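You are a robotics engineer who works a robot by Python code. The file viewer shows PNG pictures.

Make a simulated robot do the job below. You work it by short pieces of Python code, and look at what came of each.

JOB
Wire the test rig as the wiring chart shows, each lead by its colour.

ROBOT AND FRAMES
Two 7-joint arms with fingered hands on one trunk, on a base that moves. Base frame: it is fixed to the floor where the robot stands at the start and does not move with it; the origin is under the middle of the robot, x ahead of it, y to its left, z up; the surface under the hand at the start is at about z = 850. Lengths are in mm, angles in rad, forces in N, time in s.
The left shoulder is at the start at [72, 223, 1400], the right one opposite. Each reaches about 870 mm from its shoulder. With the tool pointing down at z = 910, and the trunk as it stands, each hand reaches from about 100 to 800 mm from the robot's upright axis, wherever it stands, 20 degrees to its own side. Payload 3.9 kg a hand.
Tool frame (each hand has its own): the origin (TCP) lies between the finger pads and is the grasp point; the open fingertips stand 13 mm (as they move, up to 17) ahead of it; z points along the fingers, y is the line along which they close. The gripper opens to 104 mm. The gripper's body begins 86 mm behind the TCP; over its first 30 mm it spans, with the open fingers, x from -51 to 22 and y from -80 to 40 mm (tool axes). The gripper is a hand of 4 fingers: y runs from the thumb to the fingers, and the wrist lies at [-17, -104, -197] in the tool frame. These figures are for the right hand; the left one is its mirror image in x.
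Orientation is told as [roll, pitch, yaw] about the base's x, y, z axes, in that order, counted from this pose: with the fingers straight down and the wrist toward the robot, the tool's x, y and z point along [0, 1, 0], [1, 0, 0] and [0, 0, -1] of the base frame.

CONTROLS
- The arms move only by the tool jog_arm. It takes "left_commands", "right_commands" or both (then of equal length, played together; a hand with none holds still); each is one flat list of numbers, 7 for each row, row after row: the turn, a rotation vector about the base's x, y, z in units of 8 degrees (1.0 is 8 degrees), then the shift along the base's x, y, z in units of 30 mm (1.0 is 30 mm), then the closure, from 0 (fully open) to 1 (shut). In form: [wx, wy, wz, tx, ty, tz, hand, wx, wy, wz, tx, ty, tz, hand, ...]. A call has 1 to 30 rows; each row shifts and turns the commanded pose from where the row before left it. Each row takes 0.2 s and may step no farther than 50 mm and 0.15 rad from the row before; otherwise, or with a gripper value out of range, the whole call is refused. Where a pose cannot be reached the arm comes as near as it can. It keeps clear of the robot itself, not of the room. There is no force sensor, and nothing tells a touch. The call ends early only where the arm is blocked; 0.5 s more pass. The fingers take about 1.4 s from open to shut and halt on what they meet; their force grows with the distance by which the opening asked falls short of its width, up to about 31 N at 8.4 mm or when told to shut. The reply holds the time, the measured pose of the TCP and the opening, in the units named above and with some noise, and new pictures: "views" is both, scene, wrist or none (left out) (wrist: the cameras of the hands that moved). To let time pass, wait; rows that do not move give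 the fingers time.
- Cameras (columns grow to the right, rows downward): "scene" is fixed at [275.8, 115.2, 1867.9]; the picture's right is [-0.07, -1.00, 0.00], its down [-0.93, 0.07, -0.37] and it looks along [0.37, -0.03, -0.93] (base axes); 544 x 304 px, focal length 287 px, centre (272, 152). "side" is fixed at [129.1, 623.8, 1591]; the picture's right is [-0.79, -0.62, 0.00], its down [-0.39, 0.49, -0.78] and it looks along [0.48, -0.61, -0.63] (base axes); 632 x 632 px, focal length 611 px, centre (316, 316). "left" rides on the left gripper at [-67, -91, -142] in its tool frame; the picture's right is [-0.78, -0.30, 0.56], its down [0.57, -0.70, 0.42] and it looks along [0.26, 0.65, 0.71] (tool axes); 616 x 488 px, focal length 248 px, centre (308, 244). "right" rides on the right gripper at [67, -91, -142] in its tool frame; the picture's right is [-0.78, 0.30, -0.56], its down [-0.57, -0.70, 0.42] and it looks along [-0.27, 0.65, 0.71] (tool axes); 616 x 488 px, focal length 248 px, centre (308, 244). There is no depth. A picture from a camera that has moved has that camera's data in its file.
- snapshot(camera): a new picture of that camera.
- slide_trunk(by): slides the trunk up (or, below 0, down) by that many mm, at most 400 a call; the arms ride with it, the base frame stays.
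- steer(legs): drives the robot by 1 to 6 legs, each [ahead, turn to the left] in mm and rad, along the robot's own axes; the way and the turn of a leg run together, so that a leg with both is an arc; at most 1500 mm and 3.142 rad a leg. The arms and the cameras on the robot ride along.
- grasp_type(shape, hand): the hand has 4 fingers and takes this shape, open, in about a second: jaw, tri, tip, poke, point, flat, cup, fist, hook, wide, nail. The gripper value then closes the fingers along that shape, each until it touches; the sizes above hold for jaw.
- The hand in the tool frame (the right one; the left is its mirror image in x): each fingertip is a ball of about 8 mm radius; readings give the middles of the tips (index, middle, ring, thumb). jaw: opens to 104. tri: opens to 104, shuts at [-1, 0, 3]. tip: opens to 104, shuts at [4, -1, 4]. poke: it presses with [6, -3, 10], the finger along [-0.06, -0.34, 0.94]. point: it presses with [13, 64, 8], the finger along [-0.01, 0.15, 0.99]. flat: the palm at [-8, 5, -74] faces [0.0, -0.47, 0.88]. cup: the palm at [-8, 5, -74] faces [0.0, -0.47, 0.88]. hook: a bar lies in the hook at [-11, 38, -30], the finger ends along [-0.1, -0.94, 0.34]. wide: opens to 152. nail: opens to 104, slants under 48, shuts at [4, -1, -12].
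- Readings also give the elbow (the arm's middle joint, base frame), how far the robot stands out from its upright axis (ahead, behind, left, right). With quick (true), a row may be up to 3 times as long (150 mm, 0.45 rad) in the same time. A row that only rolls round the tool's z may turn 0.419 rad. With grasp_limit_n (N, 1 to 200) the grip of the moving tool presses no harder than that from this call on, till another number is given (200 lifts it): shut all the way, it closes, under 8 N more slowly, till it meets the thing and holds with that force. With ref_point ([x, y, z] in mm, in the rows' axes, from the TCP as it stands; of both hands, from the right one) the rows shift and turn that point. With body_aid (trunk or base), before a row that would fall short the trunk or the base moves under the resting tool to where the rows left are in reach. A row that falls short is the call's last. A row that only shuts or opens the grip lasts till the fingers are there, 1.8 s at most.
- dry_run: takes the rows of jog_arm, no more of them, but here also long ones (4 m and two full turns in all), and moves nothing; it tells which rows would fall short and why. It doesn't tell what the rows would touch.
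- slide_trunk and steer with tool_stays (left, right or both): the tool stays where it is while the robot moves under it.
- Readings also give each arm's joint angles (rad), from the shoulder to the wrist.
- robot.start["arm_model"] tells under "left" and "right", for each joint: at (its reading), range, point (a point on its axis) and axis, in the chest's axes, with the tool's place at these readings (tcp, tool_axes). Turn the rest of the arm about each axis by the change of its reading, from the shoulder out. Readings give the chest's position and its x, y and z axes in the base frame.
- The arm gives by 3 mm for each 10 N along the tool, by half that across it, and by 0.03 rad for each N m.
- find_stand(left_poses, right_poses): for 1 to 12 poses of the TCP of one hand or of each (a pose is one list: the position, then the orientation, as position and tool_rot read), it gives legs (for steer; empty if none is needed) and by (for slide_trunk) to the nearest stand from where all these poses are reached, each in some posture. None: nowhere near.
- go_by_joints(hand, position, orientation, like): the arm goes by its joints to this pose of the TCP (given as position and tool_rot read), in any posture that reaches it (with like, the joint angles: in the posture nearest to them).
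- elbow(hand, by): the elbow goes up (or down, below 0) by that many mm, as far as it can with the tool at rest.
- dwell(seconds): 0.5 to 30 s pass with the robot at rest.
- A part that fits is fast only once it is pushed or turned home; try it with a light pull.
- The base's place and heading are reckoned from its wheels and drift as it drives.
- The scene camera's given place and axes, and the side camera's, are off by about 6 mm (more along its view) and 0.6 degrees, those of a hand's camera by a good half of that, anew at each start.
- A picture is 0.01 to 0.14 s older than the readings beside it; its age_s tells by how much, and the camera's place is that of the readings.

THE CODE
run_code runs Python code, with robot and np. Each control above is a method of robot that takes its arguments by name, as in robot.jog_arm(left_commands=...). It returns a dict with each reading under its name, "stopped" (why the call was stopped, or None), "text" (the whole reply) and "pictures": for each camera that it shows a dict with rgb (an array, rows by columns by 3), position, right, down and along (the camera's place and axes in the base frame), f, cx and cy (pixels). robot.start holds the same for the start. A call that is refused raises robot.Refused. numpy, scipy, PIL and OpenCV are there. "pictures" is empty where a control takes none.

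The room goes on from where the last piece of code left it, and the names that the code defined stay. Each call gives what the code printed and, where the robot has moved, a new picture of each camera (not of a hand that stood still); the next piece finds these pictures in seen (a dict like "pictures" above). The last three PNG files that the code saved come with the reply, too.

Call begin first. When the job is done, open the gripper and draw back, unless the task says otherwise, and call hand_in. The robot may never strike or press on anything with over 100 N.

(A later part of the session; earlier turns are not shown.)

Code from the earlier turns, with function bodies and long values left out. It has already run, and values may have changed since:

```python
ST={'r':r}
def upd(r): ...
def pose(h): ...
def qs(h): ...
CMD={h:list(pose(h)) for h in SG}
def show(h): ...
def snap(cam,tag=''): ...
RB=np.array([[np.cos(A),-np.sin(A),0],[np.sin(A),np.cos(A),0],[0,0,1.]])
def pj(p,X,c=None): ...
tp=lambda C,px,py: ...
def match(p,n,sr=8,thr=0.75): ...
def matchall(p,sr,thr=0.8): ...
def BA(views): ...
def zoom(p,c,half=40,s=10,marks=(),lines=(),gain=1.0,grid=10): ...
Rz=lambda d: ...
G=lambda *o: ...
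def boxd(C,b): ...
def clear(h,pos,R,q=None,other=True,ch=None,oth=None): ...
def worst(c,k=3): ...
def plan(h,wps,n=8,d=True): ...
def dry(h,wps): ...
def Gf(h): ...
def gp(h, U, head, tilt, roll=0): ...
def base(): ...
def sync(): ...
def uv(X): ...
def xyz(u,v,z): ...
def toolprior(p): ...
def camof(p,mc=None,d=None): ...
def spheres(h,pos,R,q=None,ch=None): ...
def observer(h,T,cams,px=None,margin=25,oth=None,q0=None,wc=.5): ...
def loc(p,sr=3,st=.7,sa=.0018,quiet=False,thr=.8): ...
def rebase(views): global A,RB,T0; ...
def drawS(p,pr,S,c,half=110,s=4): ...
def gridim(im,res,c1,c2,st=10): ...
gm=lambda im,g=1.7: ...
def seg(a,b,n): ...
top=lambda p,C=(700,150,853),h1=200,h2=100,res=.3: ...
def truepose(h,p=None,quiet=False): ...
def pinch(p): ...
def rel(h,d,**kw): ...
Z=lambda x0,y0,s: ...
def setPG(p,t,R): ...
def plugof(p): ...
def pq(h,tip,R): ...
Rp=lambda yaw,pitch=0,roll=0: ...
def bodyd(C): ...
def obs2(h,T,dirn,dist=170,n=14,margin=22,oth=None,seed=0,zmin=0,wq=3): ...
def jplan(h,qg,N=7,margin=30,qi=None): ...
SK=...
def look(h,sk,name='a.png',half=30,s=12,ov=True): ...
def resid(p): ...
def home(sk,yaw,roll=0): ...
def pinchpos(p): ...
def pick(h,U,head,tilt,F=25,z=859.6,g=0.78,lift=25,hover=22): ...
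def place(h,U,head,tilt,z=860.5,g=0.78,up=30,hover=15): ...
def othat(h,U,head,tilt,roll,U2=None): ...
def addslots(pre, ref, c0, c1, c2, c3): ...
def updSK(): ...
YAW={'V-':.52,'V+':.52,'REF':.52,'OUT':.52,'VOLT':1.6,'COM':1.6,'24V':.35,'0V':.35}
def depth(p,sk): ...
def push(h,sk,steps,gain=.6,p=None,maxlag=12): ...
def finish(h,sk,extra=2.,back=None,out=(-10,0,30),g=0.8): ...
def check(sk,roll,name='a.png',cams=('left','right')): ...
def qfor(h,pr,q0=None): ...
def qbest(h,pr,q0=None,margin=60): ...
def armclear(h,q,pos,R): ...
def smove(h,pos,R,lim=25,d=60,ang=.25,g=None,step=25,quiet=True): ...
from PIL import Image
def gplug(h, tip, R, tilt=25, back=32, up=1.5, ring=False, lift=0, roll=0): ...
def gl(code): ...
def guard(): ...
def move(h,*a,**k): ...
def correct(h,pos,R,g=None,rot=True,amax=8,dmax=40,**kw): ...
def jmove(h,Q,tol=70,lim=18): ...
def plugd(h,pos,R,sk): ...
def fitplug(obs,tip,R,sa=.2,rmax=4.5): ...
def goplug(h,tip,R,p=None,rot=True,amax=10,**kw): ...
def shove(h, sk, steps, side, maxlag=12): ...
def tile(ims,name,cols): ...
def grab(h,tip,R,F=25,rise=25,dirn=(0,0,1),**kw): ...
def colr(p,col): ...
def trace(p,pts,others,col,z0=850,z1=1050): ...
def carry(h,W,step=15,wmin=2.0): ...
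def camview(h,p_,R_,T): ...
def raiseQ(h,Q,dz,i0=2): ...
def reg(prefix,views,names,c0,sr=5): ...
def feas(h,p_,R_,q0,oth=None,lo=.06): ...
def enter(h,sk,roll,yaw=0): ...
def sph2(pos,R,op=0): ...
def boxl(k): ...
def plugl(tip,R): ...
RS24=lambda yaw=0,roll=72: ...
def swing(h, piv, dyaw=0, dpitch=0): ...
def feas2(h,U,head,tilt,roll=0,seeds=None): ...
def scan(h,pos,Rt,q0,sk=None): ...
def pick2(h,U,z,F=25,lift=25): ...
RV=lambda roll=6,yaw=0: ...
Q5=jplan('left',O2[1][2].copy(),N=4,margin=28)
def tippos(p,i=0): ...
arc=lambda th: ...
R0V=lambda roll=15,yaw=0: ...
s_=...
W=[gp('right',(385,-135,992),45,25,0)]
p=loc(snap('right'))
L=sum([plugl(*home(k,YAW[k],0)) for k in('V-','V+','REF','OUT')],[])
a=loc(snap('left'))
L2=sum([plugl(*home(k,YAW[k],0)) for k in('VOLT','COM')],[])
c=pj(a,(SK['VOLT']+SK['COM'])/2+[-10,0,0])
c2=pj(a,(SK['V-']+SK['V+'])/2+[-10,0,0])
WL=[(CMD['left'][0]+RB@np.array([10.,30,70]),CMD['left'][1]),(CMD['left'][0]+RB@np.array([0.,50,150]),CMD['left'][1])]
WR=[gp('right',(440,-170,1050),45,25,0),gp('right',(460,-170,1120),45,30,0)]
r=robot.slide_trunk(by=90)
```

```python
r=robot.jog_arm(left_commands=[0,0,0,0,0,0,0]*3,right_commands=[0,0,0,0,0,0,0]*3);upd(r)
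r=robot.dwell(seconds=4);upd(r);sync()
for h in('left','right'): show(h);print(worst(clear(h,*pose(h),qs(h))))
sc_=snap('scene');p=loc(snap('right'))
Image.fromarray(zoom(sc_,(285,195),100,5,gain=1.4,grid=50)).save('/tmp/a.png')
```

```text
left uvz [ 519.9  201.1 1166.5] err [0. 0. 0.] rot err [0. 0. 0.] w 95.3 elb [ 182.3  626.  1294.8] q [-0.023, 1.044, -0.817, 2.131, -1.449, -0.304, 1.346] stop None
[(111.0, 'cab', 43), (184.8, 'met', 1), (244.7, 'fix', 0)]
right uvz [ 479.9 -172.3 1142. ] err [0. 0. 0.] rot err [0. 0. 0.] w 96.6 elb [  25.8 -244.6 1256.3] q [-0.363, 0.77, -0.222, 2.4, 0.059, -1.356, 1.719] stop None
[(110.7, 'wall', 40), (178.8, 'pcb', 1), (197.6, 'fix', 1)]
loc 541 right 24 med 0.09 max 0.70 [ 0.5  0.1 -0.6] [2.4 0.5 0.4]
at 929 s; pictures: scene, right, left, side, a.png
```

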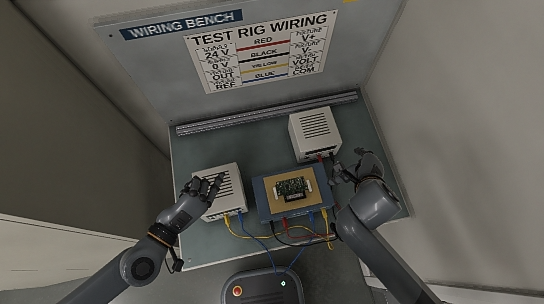

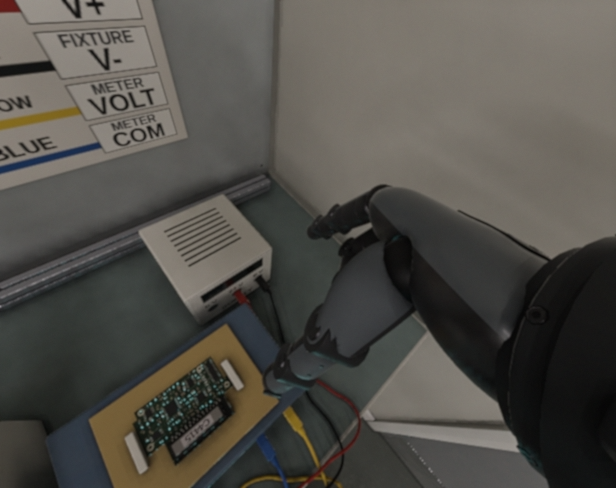

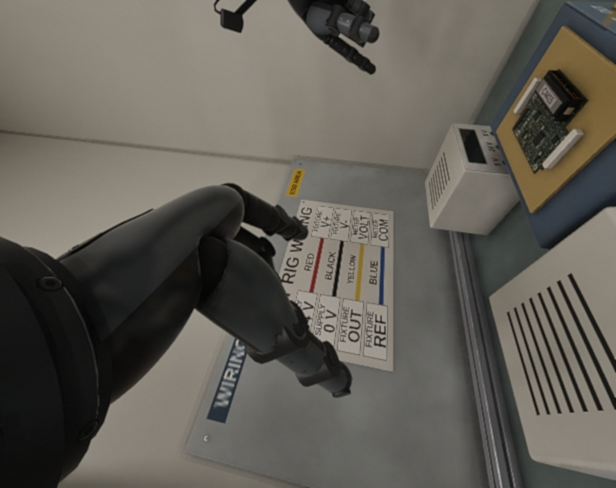

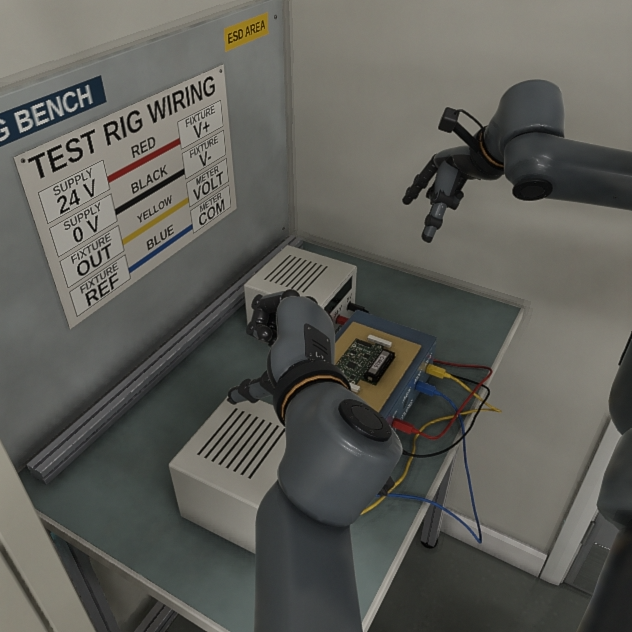

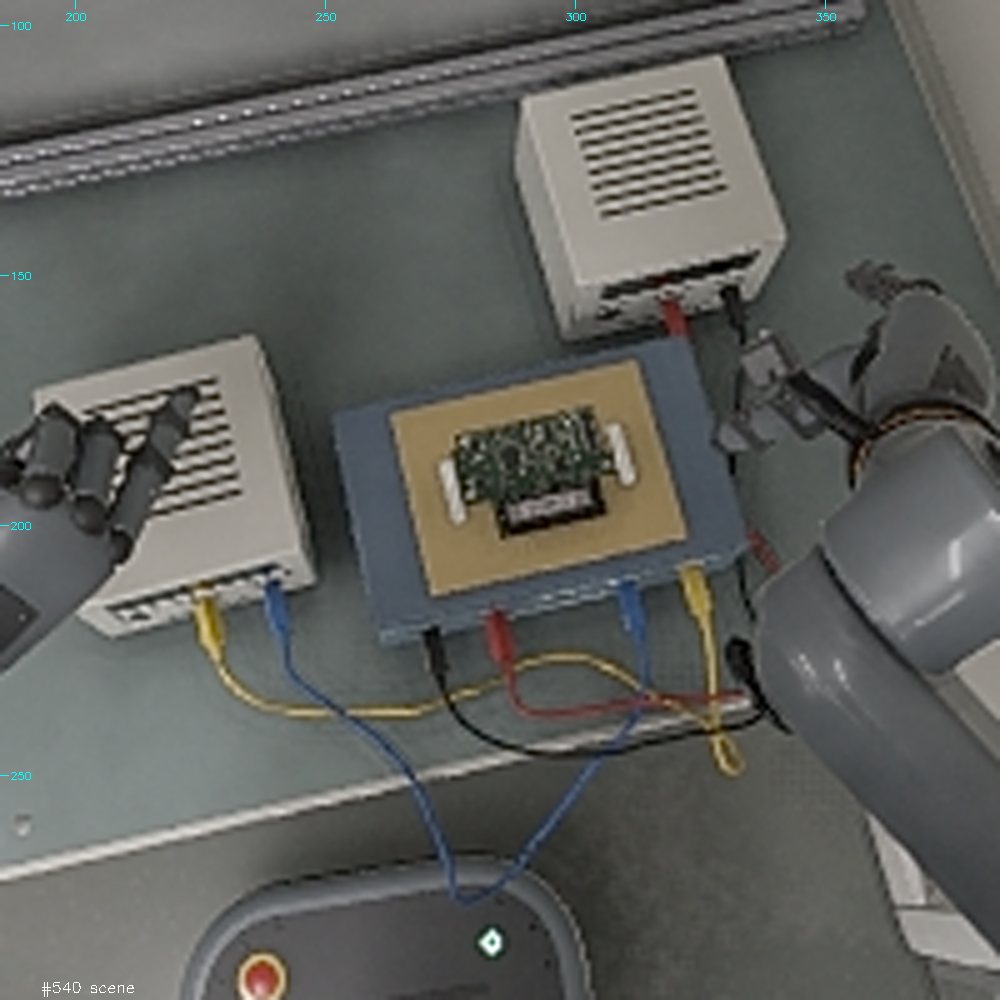

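Request:
hand_in()

```text
Handed in.
```

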